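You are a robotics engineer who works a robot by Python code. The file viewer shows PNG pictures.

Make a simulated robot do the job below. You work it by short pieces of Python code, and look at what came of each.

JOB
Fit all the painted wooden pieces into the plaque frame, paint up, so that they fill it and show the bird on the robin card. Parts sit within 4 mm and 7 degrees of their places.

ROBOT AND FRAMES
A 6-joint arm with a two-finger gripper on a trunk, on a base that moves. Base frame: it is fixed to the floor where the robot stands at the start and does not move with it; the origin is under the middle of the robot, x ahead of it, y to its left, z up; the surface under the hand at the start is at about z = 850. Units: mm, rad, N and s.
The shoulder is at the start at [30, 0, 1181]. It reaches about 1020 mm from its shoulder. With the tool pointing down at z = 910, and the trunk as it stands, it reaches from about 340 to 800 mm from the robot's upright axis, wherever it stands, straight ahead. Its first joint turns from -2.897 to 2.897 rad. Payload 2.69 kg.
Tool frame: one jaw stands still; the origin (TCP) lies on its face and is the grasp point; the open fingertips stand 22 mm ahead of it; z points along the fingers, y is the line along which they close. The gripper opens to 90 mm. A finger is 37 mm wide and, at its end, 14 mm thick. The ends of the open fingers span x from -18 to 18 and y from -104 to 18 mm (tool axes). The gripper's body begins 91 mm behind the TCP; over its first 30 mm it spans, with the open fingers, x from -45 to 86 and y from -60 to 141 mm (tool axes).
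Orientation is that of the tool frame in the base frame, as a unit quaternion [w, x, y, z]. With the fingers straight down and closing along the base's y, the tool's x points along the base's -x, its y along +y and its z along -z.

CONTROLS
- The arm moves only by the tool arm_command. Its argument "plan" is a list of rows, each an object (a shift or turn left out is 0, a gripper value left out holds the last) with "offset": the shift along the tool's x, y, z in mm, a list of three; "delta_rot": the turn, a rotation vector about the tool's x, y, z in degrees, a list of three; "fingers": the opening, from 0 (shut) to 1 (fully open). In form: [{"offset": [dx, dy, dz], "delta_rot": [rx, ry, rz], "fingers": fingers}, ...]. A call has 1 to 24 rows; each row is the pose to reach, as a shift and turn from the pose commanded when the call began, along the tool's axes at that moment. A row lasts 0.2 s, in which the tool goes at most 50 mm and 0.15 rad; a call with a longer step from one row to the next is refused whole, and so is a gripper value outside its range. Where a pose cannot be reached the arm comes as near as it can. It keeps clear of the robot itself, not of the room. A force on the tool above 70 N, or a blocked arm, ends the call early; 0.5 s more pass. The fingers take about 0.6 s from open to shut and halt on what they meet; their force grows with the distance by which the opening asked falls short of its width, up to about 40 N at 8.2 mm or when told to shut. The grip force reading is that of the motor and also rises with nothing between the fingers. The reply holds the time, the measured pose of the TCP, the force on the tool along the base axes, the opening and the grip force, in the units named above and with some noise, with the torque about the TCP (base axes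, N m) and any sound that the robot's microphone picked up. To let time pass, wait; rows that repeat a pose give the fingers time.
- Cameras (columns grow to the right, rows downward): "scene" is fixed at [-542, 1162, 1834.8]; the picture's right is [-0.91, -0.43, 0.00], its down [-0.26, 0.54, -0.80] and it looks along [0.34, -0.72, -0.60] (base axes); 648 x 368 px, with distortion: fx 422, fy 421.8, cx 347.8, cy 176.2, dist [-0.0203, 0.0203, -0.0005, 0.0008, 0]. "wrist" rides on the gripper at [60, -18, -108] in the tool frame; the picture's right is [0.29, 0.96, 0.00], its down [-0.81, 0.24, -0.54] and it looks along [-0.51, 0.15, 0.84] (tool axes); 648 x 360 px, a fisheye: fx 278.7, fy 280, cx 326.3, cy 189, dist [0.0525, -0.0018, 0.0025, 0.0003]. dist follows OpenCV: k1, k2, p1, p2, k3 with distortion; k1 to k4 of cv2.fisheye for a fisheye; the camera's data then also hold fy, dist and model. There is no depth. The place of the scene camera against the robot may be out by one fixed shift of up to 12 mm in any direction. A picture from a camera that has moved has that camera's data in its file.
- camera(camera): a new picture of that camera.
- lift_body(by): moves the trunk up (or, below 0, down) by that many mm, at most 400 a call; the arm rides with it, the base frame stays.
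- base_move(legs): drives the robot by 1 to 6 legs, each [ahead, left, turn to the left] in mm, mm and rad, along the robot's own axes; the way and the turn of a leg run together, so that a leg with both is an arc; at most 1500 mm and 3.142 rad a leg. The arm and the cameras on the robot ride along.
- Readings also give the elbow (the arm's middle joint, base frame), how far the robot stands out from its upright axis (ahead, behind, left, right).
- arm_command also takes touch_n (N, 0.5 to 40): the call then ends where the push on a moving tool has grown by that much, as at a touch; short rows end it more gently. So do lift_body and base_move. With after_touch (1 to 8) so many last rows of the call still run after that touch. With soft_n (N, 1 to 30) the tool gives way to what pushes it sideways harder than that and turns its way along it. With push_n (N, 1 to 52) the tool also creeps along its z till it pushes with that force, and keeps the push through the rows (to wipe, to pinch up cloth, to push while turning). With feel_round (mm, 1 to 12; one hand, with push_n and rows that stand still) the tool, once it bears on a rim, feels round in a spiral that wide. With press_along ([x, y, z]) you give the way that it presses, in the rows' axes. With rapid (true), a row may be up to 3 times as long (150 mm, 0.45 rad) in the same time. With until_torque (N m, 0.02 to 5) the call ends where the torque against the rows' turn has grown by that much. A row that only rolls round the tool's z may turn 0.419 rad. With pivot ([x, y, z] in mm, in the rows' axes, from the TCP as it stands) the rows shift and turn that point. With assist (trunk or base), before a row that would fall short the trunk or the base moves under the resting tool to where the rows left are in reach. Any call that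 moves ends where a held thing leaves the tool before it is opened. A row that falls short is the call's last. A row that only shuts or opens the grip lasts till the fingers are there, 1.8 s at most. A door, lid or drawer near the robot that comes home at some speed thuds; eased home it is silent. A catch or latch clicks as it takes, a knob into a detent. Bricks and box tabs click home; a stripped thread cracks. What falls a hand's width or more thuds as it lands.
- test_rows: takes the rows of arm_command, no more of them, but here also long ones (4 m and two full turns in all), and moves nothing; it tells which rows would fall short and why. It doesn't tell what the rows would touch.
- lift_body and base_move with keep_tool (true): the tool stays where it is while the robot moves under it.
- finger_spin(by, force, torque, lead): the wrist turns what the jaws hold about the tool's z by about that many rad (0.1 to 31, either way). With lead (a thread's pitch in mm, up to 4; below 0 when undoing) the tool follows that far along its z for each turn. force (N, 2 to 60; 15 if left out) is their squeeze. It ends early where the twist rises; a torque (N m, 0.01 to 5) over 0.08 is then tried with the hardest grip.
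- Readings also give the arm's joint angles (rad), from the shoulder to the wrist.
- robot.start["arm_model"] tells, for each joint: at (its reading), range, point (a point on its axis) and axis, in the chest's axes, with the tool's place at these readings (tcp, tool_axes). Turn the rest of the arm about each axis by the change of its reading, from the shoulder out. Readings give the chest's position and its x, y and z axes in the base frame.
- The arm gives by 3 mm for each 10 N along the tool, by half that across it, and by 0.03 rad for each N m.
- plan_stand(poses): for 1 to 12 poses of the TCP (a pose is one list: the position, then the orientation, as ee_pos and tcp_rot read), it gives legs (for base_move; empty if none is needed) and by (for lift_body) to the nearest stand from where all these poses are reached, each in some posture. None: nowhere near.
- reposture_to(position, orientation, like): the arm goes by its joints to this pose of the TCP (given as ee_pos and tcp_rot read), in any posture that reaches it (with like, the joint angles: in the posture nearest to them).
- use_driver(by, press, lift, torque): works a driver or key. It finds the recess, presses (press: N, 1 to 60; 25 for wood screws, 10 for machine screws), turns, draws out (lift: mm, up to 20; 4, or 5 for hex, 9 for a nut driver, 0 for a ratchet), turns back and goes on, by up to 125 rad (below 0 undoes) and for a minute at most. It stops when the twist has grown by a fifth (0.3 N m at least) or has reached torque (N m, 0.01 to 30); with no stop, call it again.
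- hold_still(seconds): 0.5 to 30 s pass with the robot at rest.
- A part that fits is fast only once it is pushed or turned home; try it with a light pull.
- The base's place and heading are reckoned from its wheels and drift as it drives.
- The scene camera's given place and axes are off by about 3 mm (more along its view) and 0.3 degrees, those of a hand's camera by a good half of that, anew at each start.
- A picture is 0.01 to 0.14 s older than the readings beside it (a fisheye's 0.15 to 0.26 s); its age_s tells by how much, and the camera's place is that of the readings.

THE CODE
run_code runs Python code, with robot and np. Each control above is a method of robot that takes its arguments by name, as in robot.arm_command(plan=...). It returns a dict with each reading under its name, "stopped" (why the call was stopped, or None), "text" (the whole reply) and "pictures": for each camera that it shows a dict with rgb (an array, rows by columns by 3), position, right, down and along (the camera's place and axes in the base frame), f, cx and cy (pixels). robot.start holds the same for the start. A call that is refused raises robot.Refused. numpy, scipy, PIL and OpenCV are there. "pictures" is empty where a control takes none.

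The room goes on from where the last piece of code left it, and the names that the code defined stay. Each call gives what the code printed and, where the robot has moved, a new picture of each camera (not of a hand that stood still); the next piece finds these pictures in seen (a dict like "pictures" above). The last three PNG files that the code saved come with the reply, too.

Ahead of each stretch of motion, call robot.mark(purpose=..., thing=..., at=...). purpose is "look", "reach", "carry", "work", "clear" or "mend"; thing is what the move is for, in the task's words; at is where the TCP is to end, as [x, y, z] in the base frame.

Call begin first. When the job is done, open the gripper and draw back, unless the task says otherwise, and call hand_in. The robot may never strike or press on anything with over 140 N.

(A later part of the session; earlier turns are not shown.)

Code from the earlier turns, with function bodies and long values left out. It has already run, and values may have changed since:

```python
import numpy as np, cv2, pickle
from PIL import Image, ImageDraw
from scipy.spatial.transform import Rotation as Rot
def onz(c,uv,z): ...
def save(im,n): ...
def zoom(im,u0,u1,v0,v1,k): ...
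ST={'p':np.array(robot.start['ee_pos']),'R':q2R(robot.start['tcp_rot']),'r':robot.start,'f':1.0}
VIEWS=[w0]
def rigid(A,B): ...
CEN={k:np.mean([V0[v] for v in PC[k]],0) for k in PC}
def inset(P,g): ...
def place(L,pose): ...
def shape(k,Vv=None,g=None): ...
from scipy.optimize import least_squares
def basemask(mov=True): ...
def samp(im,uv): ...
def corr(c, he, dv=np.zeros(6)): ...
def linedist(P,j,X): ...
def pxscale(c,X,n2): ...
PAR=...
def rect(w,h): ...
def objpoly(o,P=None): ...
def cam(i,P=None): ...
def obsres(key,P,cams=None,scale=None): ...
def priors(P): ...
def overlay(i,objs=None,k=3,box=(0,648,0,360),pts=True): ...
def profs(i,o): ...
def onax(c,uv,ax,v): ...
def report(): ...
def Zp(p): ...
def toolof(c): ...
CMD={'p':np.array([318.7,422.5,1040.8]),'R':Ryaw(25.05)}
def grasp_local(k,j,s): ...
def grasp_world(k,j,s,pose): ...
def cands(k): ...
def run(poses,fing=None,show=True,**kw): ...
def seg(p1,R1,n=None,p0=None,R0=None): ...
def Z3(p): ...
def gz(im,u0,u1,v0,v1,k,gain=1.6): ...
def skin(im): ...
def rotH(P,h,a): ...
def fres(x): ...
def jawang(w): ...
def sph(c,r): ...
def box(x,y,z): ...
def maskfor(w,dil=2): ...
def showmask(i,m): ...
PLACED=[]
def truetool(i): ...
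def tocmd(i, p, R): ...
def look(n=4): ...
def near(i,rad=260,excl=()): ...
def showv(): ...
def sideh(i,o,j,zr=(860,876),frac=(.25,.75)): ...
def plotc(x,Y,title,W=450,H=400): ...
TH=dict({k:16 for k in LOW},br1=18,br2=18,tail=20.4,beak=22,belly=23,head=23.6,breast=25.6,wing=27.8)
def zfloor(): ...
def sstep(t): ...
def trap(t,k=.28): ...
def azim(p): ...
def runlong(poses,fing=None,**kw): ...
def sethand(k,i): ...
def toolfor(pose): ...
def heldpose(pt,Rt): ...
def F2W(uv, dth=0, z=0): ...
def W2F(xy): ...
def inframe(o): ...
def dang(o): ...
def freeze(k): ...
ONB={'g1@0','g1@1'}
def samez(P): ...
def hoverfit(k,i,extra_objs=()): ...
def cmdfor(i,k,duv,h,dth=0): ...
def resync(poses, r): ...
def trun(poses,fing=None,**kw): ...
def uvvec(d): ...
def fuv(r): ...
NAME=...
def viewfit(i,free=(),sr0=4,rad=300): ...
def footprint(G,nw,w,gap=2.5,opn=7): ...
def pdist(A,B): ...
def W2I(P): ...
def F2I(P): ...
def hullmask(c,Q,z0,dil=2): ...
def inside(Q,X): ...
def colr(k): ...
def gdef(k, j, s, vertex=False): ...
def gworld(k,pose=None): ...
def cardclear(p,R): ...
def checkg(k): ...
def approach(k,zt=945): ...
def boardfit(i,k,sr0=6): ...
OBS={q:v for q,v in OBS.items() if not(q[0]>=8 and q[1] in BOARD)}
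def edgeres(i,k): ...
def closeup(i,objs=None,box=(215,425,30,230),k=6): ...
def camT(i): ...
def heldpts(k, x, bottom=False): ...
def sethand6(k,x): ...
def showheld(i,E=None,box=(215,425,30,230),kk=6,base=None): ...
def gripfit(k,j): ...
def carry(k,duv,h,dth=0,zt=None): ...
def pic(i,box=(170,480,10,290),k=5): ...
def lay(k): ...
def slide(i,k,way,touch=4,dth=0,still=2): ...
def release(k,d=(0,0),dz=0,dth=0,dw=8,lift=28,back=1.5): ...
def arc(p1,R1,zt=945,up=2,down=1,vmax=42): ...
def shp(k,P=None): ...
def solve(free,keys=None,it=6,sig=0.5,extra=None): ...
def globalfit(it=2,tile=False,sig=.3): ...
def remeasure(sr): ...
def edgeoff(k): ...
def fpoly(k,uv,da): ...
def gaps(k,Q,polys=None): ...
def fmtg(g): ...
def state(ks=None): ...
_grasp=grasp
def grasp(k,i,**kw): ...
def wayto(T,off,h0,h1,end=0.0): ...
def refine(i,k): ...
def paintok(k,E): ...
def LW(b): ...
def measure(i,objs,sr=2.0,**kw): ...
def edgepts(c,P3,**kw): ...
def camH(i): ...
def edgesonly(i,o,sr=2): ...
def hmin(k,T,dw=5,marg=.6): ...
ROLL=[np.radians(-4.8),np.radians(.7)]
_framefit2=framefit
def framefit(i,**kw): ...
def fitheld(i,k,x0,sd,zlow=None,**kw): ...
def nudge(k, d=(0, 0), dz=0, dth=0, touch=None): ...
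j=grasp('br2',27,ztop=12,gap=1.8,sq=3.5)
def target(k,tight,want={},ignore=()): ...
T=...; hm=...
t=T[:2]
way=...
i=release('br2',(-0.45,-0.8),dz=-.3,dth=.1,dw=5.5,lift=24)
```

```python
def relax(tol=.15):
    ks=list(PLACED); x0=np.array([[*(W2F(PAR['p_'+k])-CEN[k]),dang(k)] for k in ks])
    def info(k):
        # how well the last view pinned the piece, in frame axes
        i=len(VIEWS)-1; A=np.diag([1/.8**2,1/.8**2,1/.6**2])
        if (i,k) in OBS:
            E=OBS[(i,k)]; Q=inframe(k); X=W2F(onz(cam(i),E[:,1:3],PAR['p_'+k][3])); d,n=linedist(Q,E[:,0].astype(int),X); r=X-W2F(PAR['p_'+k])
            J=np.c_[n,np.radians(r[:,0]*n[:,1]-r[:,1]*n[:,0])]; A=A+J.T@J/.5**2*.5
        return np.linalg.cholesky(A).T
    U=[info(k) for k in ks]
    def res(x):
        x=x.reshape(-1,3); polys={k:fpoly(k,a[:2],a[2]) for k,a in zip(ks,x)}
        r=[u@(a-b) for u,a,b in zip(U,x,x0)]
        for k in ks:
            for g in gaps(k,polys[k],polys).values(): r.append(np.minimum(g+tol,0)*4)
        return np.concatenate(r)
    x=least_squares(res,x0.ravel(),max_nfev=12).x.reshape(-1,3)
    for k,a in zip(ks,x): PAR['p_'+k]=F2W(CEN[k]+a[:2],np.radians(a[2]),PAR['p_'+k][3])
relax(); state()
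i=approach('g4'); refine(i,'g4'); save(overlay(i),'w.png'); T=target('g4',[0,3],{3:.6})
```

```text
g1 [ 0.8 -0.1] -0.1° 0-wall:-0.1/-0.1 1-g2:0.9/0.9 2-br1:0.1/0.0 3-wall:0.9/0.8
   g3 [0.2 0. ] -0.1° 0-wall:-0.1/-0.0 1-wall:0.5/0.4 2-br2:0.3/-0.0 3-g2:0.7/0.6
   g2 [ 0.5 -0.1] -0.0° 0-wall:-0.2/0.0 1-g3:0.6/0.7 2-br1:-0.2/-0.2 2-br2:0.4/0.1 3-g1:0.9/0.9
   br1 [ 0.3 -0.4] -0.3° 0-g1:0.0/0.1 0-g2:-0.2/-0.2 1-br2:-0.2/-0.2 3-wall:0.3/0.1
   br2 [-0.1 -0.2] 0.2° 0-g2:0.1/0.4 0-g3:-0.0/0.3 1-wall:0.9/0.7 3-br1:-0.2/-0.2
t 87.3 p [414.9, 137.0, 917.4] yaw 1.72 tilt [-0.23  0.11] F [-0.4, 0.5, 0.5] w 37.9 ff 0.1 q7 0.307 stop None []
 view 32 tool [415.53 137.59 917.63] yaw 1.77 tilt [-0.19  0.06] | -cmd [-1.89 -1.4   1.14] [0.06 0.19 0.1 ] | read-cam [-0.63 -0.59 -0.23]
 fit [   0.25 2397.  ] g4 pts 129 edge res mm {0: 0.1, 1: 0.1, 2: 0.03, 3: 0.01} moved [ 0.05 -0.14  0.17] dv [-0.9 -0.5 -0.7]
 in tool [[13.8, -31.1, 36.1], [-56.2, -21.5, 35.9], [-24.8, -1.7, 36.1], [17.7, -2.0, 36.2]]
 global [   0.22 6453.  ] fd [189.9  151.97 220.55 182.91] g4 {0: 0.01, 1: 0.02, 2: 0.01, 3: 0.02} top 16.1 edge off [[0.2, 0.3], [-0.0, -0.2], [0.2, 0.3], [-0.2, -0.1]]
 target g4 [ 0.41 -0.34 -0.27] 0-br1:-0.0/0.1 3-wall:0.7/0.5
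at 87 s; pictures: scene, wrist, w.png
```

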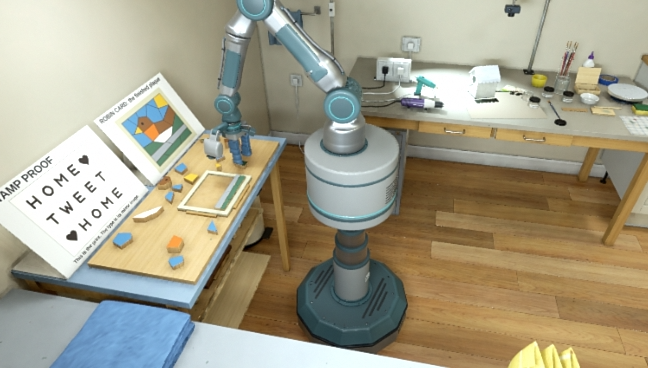

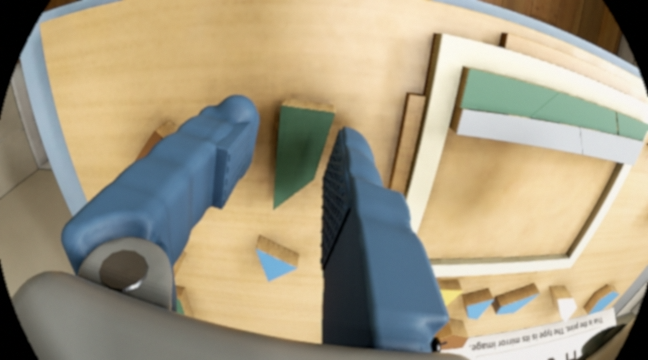

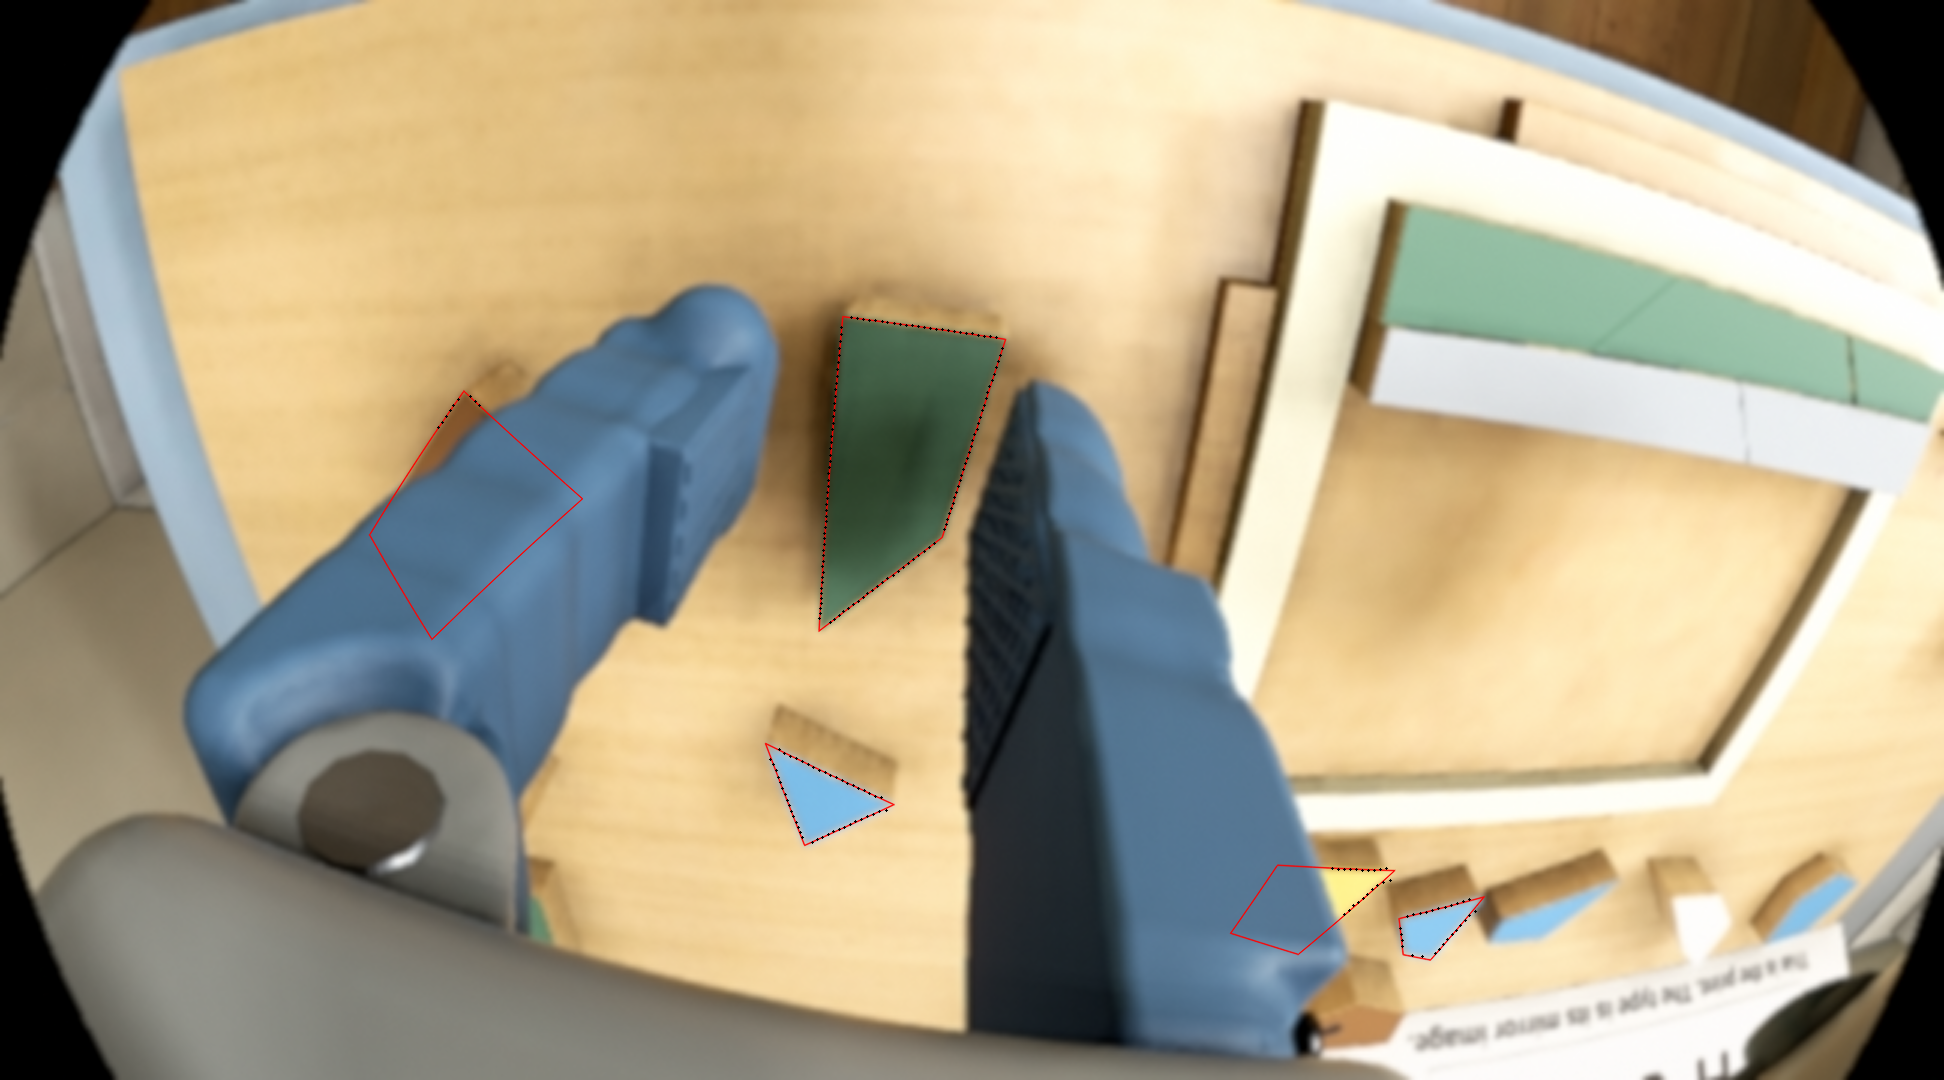

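```python
ROLL[:]=[np.radians(-4.5),np.radians(1.5)]
j=grasp('g4',32,ztop=13,gap=1.8,sq=3.8)
```

```text
t 89.6 p [418.8, 137.9, 898.6] yaw 1.83 tilt [ 0.24 -0.8 ] F [-2.5, -0.8, 13.2] w 24.8 ff 0.1 q7 0.377 stop stopped in row 7: the force on the tool changed by as much as was asked; the commanded pose now lies on the row's line, as far along as the tool got []
    t: 89.6
at 90 s; pictures: scene, wrist
```

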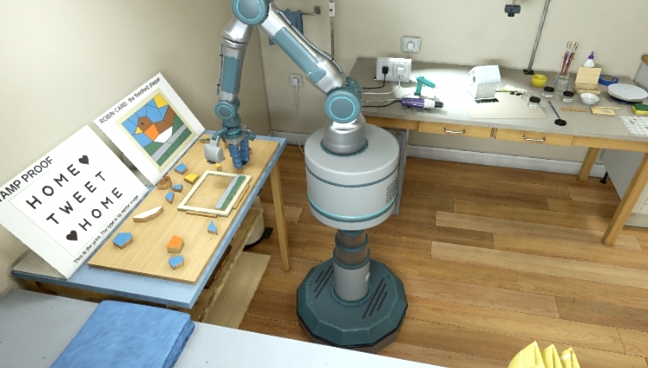

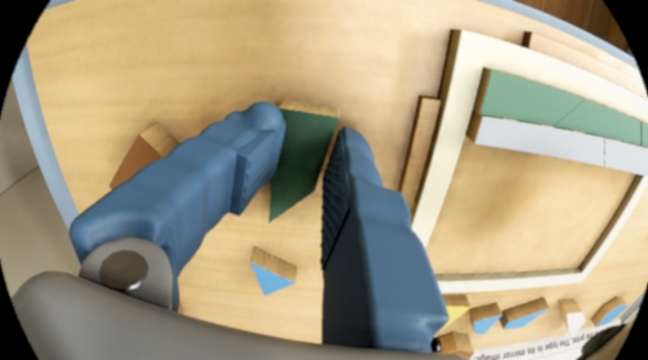

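```python
print(CMD['p'],ST['r']['text'])
robot.mark(purpose='mend',thing=NAME['g4'],at=CMD['p'].tolist())
r=run([(CMD['p'],CMD['R'])]*2,[37/90]*2)
i=look(5); ONB.add(freeze('g4')); boardfit(i,'g4'); save(overlay(i,k=6,box=(200,420,40,240)),'w.png'); print(truetool(i)[0]-CMD['p'])
```

```text
[420.63 139.06 893.21] t: 89.6
ee_pos: [418.8, 137.9, 898.6]
tcp_rot: [0.002, -0.016, 1.0, -0.007]
contact_force: [-2.5, -0.8, 13.2]
mean force: [-0.4, -0.61, 1.97]
ft_torque: [-0.42, 0.17, -0.07]
width: 24.8
finger_force: 0.1
joint angles: [-0.351, 0.625, 0.0, 2.238, -0.059, 0.279, 0.377]
elbow: [281.8, 93.1, 1488.7]
joints allow a turn about the tool's z of: [2.618, -3.316]
trunk travel left (down, up): [-250.0, 290.0]
robot x, y, heading: [0.4, 0.3, 0.003]
stands out: [476.0, 270.0, 295.0, 270.0]
chest position: [3.1, 2.0, 1180.8]
chest axes: [[1.0, 0.0, -0.0018], [0.0, 1.0, -0.0005], [0.0018, 0.0005, 1.0]]
stopped in row 7: the force on the tool changed by as much as was asked; the commanded pose now lies on the row's line, as far along as the tool got
t 91.2 p [419.5, 139.3, 899.3] yaw 1.72 tilt [-0.21 -1.49] F [0.6, 0.1, -0.3] w 37.2 ff 0.1 q7 0.403 stop None []
 view 33 tool [419.68 139.5  899.27] yaw 1.80 tilt [-0.11 -1.36] | -cmd [-0.94  0.44  6.06] [-1.21  0.26 -0.13] | read-cam [-0.18 -0.2   0.03]
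 fit [   0.26 2176.  ] g4 pts 137 edge res mm {0: 0.0, 1: 0.03, 2: -0.0, 3: 0.01} moved [0.01 0.2  0.07] dv [-0.9 -0.7 -0.1]
 in tool [[17.9, -31.9, 19.0], [-51.9, -22.8, 18.5], [-21.4, -2.7, 18.1], [21.7, -2.6, 18.3]]
[-1.95 -0.34  5.84]
at 91 s; pictures: scene, wrist, w.png
```

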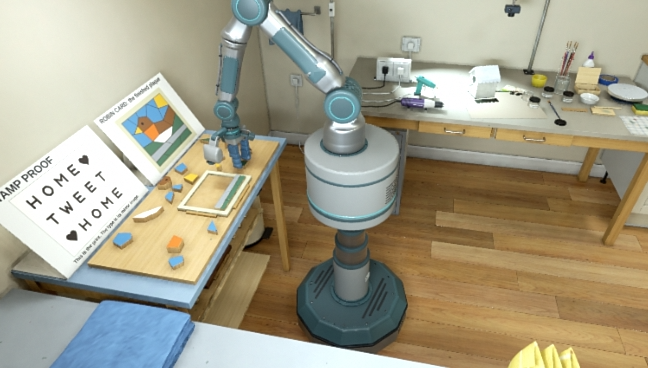

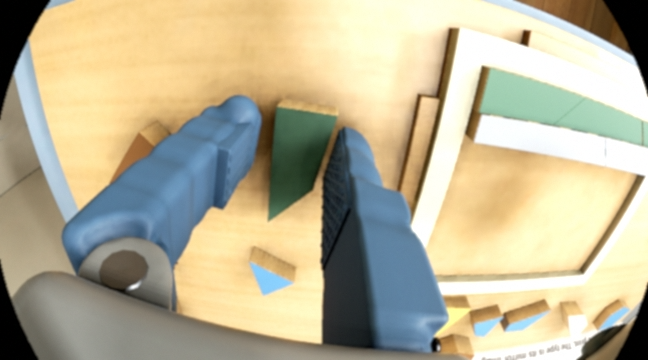

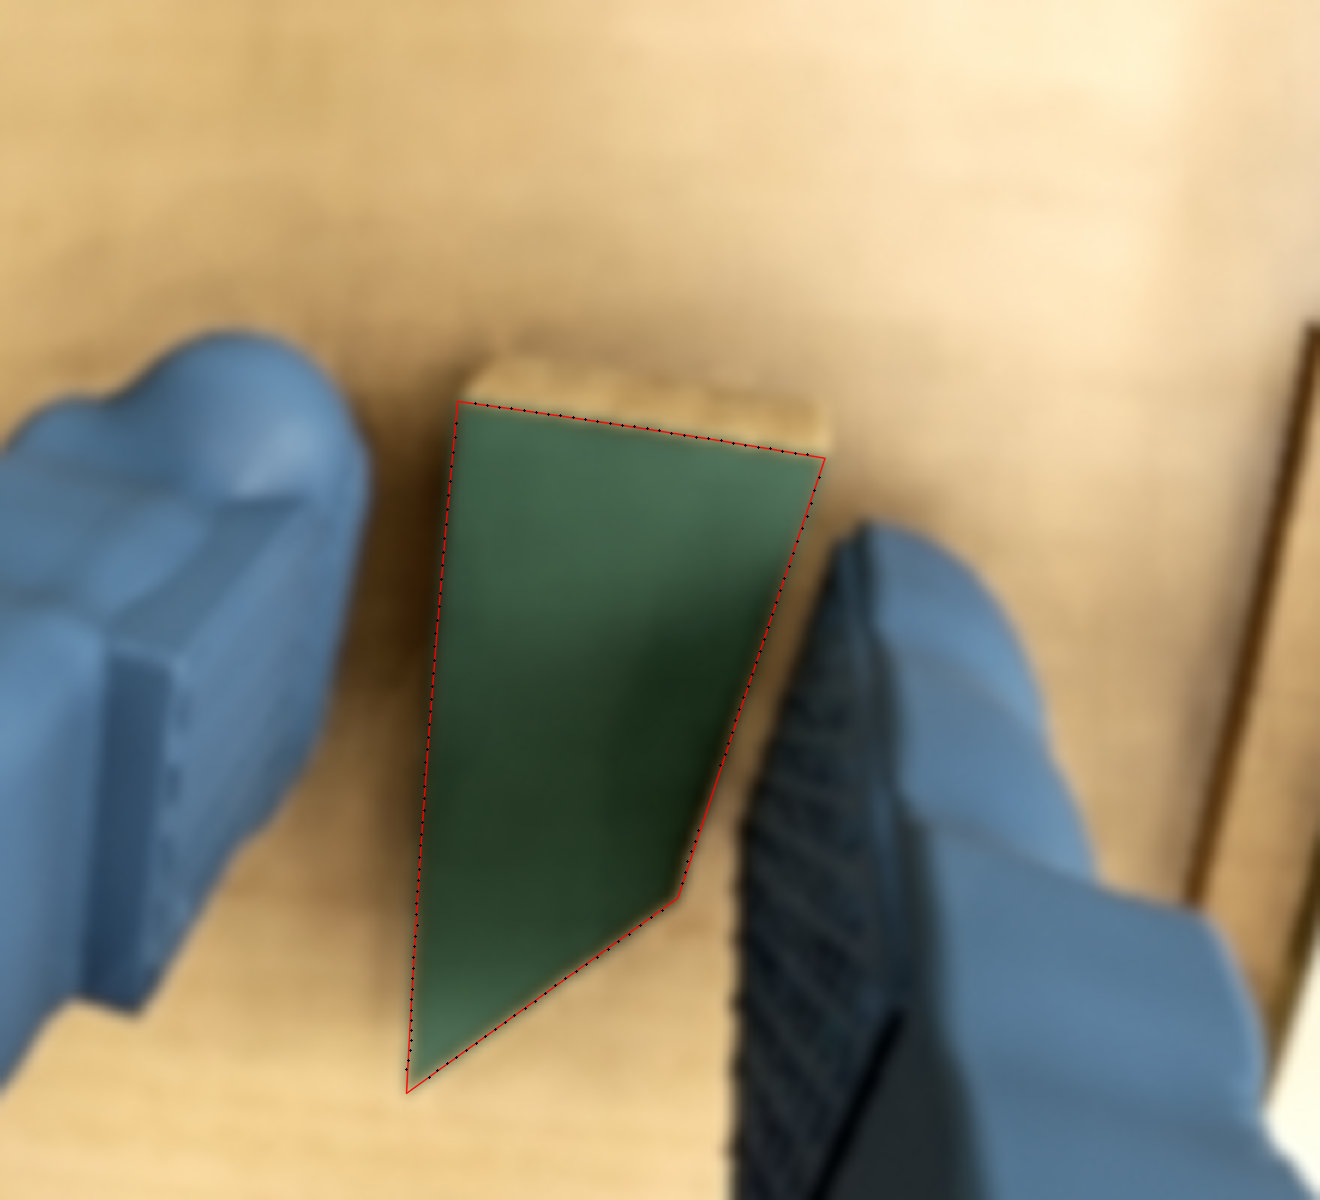

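View /workdir/runs/start0/lay.png

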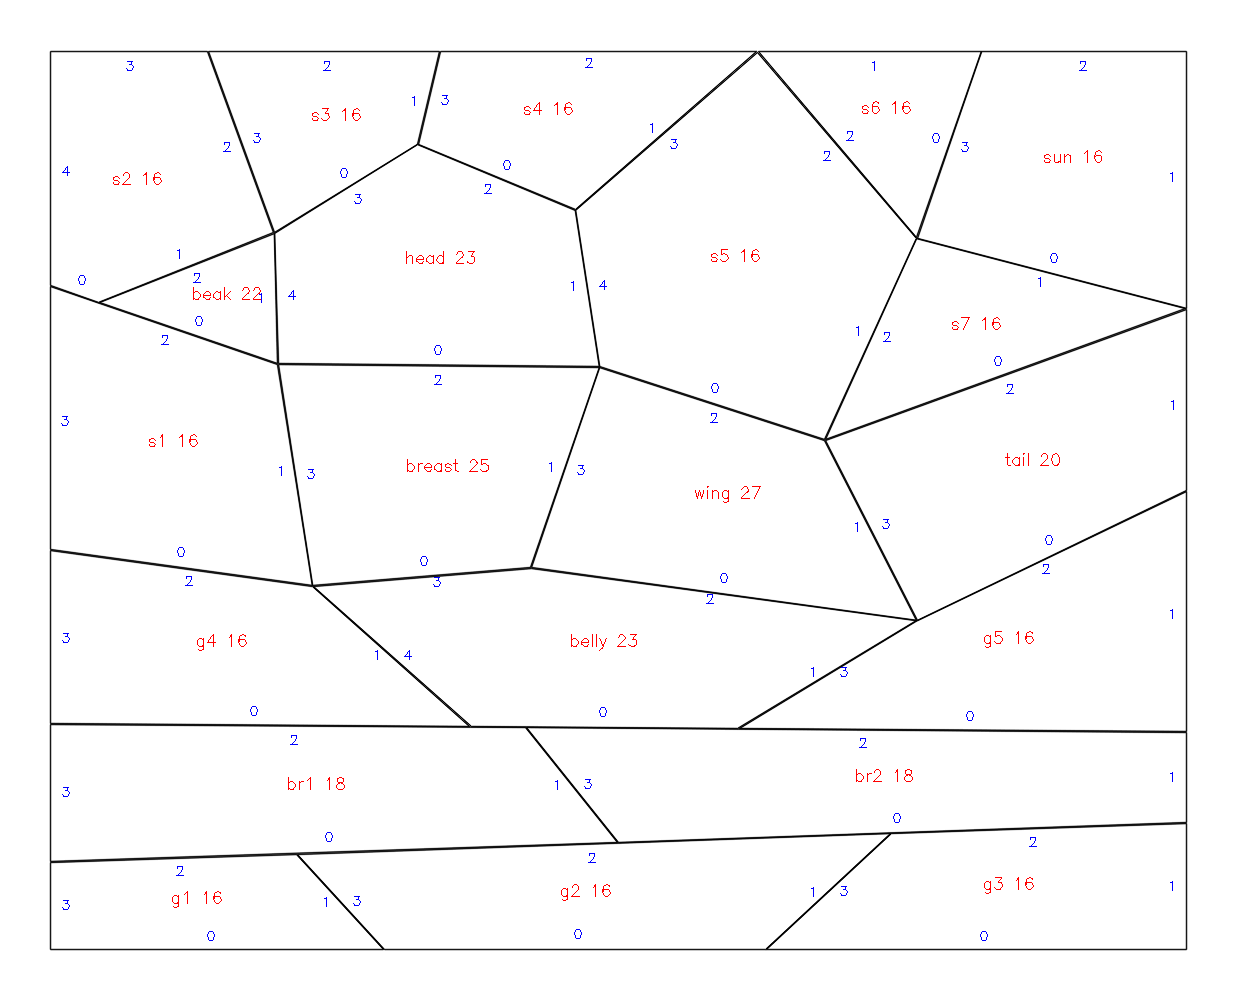

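View /workdir/runs/start0/map.png

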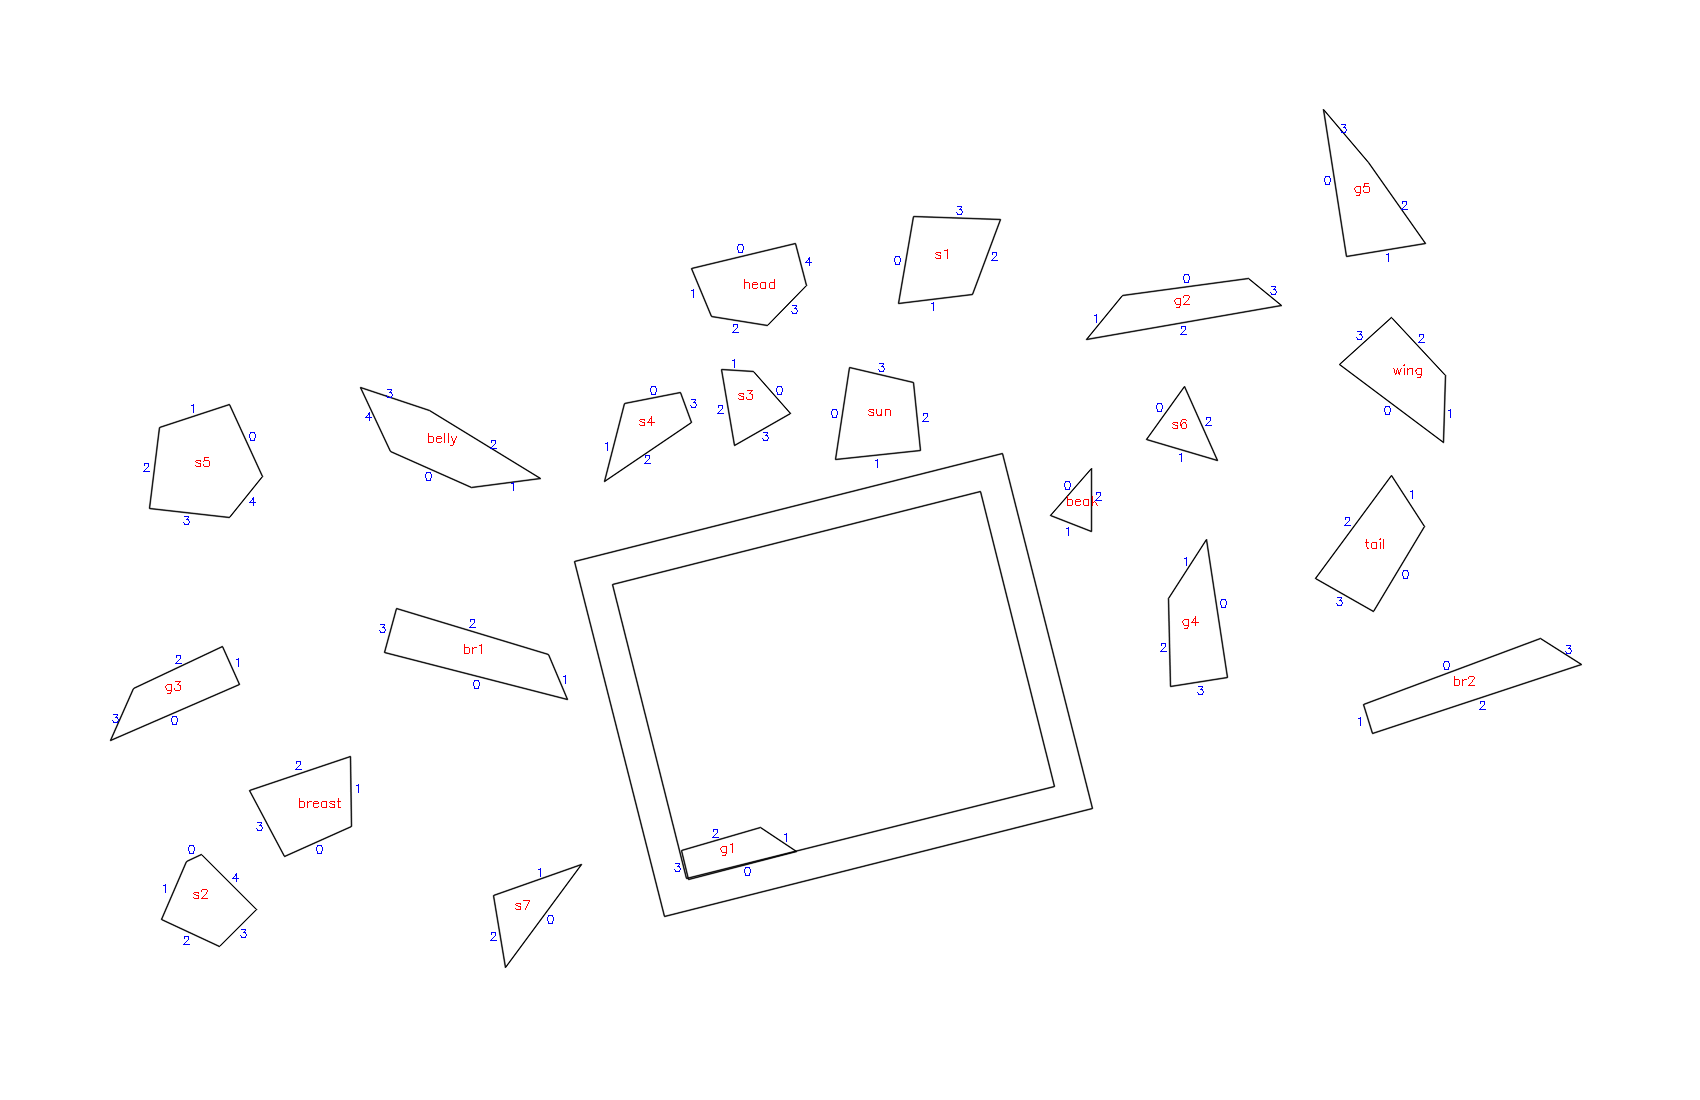

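```python
import inspect
TH['sun']=18; TH['belly']=22.1; TH['tail']=20.2
CMD['p'],CMD['R']=[np.array(a).copy() for a in toolof(VIEWS[33])]
VIEWS[33]['cmd']=(CMD['p'].copy(),CMD['R'].copy())
print(CMD, truetool(33)[0], PAR['p_g4'])
_mark=robot.mark
class MK:
    over=None
src=inspect.getsource(_grasp).replace('def grasp(','def _grasp(').replace("purpose='reach'","purpose=MK.over or 'reach'")
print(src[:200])
open('/tmp/_g.py','w').write(src); exec(compile(src,'/tmp/_g.py','exec'))
MK.over='mend'
j=grasp('g4',33,ztop=10.8,gap=1.5,sq=3.5)
MK.over=None
```

```text
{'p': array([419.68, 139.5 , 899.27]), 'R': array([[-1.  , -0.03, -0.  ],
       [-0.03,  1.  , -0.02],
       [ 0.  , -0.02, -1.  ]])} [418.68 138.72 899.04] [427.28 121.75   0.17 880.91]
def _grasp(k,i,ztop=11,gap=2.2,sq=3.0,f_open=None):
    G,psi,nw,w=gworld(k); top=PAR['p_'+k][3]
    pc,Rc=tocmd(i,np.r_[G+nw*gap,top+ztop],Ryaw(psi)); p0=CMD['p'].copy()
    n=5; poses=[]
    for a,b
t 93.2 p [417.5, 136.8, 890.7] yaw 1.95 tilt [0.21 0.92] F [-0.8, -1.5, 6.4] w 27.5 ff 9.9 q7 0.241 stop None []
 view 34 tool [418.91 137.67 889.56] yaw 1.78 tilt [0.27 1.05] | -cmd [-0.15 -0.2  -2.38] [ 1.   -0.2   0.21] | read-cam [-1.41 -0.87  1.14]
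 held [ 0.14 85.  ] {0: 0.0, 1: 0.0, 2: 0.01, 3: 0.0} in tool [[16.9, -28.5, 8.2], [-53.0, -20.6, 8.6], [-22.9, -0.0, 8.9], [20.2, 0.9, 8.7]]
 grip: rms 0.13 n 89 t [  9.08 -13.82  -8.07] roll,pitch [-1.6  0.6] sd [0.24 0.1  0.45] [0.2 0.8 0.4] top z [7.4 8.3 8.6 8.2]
at 93 s; pictures: scene, wrist, w.png
```

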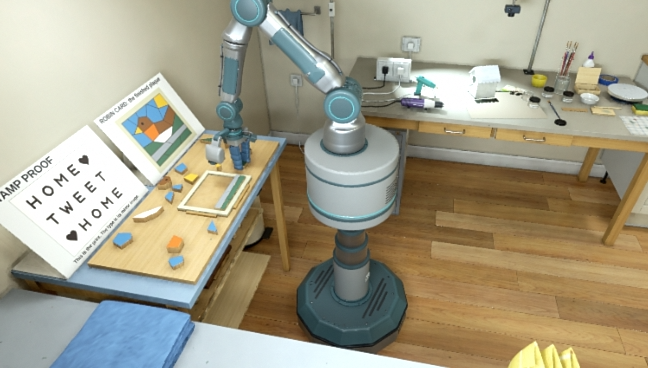

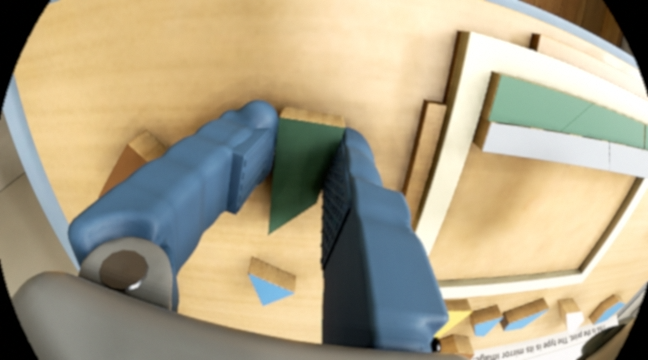

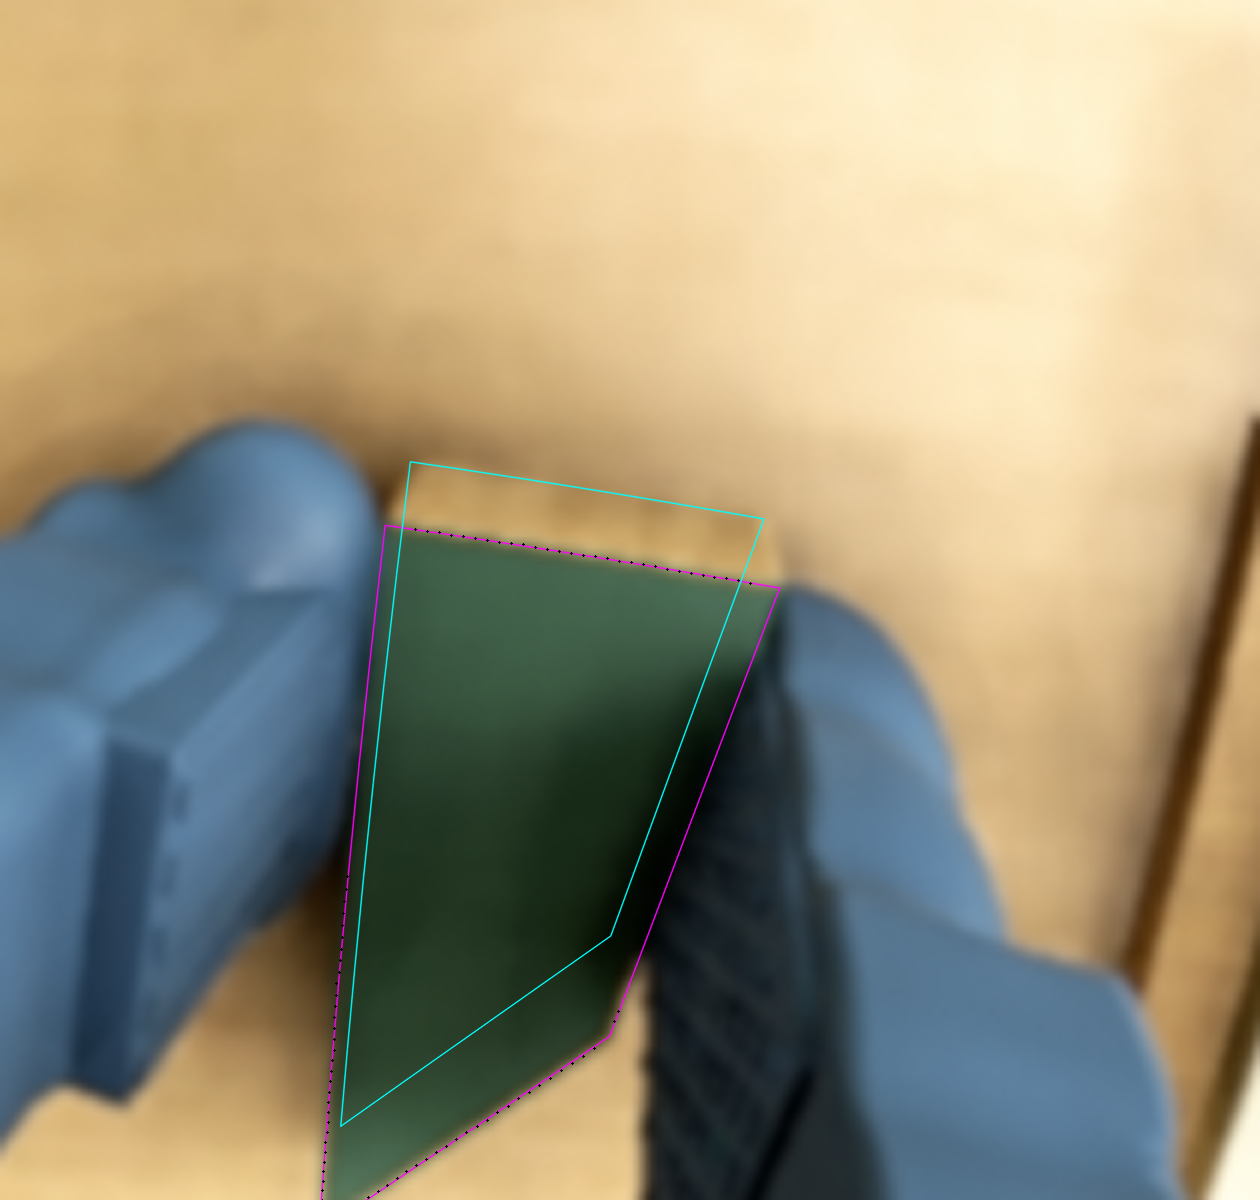

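```python
CMD['p']=CMD['p']+[0,0,-3.5]; CMD['R']=Rot.from_rotvec(np.radians([.8,0,0])).as_matrix()@CMD['R']
k='g4'; T=target(k,[0,3],{3:.6,0:.2})
off=np.array([3,3.5])
i=carry(k,T[:2]+off,23,T[2]); pic(i)
T=target(k,[0,3],{3:.6,0:.2}); hm=hmin(k,T)
```

```text
target g4 [ 0.41 -0.17 -0.24] 0-br1:0.2/0.2 3-wall:0.7/0.5
t 97.3 p [370.5, 368.1, 919.1] yaw -82.30 tilt [0.3  0.35] F [0.3, -0.5, -0.4] w 27.5 ff 10.1 q7 2.269 stop None []
 view 35 tool [370.48 369.93 917.69] yaw -82.41 tilt [0.49 0.35] | -cmd [-1.76  0.12 -0.77] [ 0.34 -0.49  0.22] | read-cam [ 0.02 -1.83  1.41]
 frame fit [  0.17 398.  ] dv [0.2 0.5 0.1] [-0.07 -0.04  0.03]
  g1 [ 0.7 -0. ] -0.1°(22); g3 [0.1 0.1] -0.1°(32); g2 [ 0.5 -0.1] -0.0°(5); br1 [ 0.4 -0.5] -0.1°(22); br2 [-0.1 -0.2] 0.1°(80)
  held g4 rms 0.19 n 90 slip [-0.17  0.88 -0.09] roll,pitch [-3.6  1.1] | underside uv [2.35 2.52] ang -0.83 above floor 21.6
  gaps 0-br1:3.4/2.6 3-wall:2.8/2.3
 target g4 [ 0.41 -0.32 -0.13] 0-br1:0.2/0.2 3-wall:0.7/0.5
 hmin moving 14.0 fixed 0.6
at 97 s; pictures: scene, wrist, w.png
```

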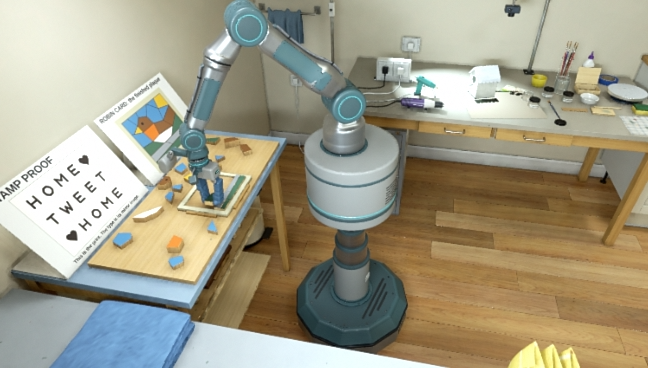

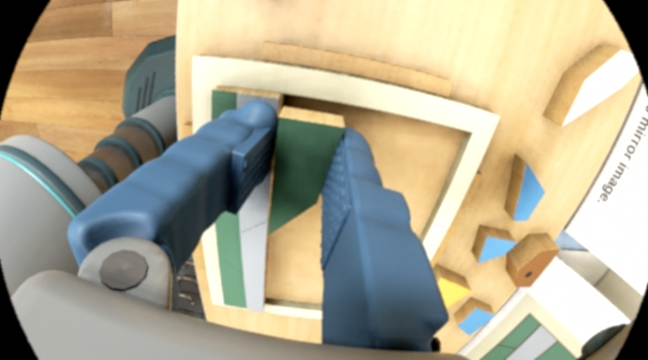

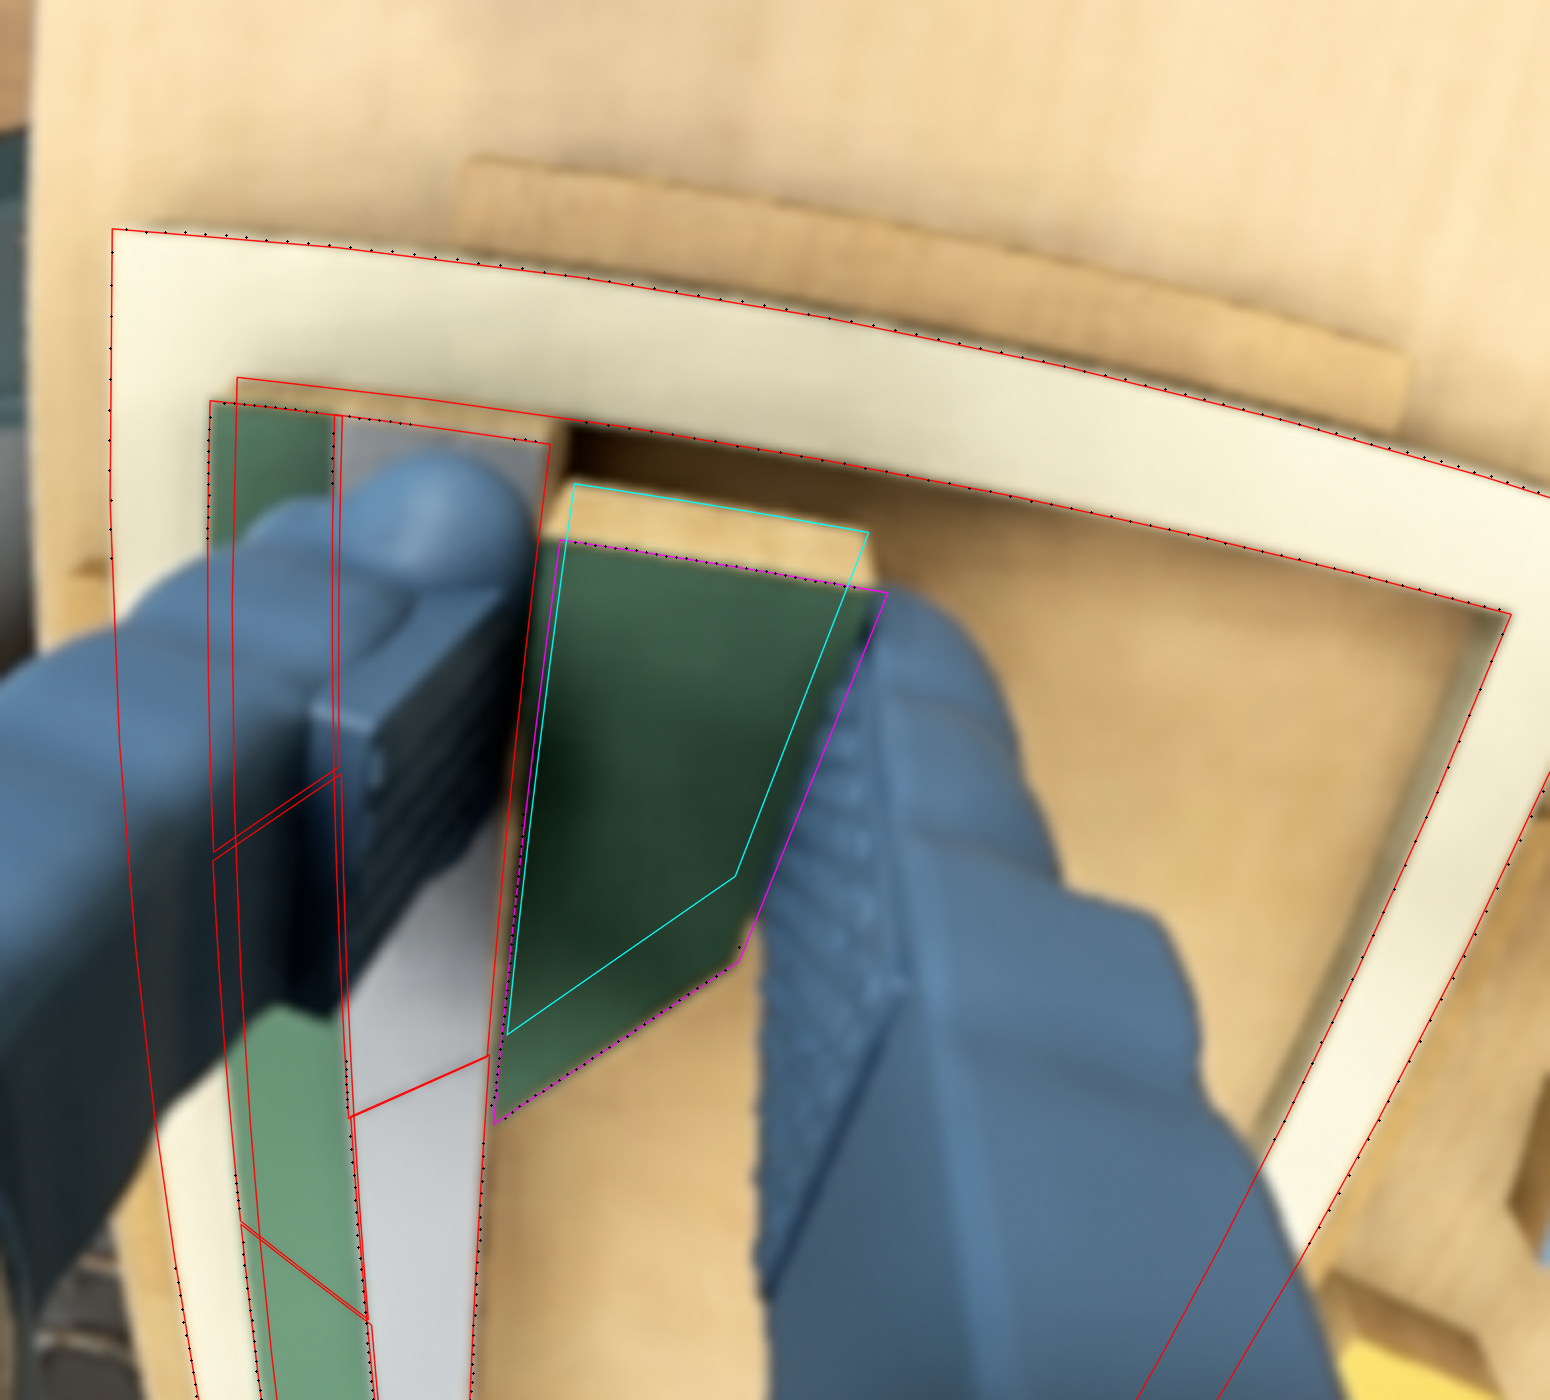

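```python
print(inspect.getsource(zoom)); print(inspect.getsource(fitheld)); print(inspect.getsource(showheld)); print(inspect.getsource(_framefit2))
import cv2
def gam(i,box,k=8,g=.55):
    a=VIEWS[i]['rgb'][box[2]:box[3],box[0]:box[1]]/255.
    return cv2.resize((a**g*255).astype(np.uint8),None,fx=k,fy=k,interpolation=cv2.INTER_CUBIC)
save(np.hstack([gam(34,(255,355,95,245)),gam(35,(255,355,95,245))]),'w.png')
```

```text
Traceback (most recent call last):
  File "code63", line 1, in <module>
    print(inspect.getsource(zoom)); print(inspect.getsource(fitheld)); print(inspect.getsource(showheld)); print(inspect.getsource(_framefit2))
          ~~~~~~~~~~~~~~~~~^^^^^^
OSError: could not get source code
at 97 s; pictures: none, as the robot has not moved
```

```python
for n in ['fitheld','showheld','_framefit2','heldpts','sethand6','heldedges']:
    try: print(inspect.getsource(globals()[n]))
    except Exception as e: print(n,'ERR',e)
import cv2
def gam(i,box,k=8,g=.55):
    a=VIEWS[i]['rgb'][box[2]:box[3],box[0]:box[1]]/255.
    return cv2.resize((a**g*255).astype(np.uint8),None,fx=k,fy=k,interpolation=cv2.INTER_CUBIC)
save(np.hstack([gam(34,(255,355,95,245)),gam(35,(255,355,95,245))]),'w.png')
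```

```text
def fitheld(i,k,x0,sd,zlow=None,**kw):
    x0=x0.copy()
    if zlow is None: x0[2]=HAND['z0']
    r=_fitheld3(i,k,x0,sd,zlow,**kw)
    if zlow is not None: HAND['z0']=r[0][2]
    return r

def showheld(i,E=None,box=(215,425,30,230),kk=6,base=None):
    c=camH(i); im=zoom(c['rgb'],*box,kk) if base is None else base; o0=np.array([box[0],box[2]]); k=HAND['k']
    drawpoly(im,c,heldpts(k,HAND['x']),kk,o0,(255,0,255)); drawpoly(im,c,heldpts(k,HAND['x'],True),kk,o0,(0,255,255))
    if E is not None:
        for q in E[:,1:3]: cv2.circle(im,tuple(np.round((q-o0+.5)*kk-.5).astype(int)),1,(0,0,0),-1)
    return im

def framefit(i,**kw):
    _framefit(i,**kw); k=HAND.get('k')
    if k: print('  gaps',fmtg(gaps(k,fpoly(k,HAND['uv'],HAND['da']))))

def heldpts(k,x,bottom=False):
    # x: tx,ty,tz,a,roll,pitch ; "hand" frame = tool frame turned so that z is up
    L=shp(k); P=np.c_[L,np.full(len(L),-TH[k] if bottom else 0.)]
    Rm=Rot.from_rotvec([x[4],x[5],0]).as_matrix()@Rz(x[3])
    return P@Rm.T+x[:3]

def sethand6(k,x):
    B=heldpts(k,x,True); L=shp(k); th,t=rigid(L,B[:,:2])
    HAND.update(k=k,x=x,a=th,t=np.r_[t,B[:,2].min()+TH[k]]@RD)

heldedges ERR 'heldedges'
at 97 s; pictures: w.png
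```

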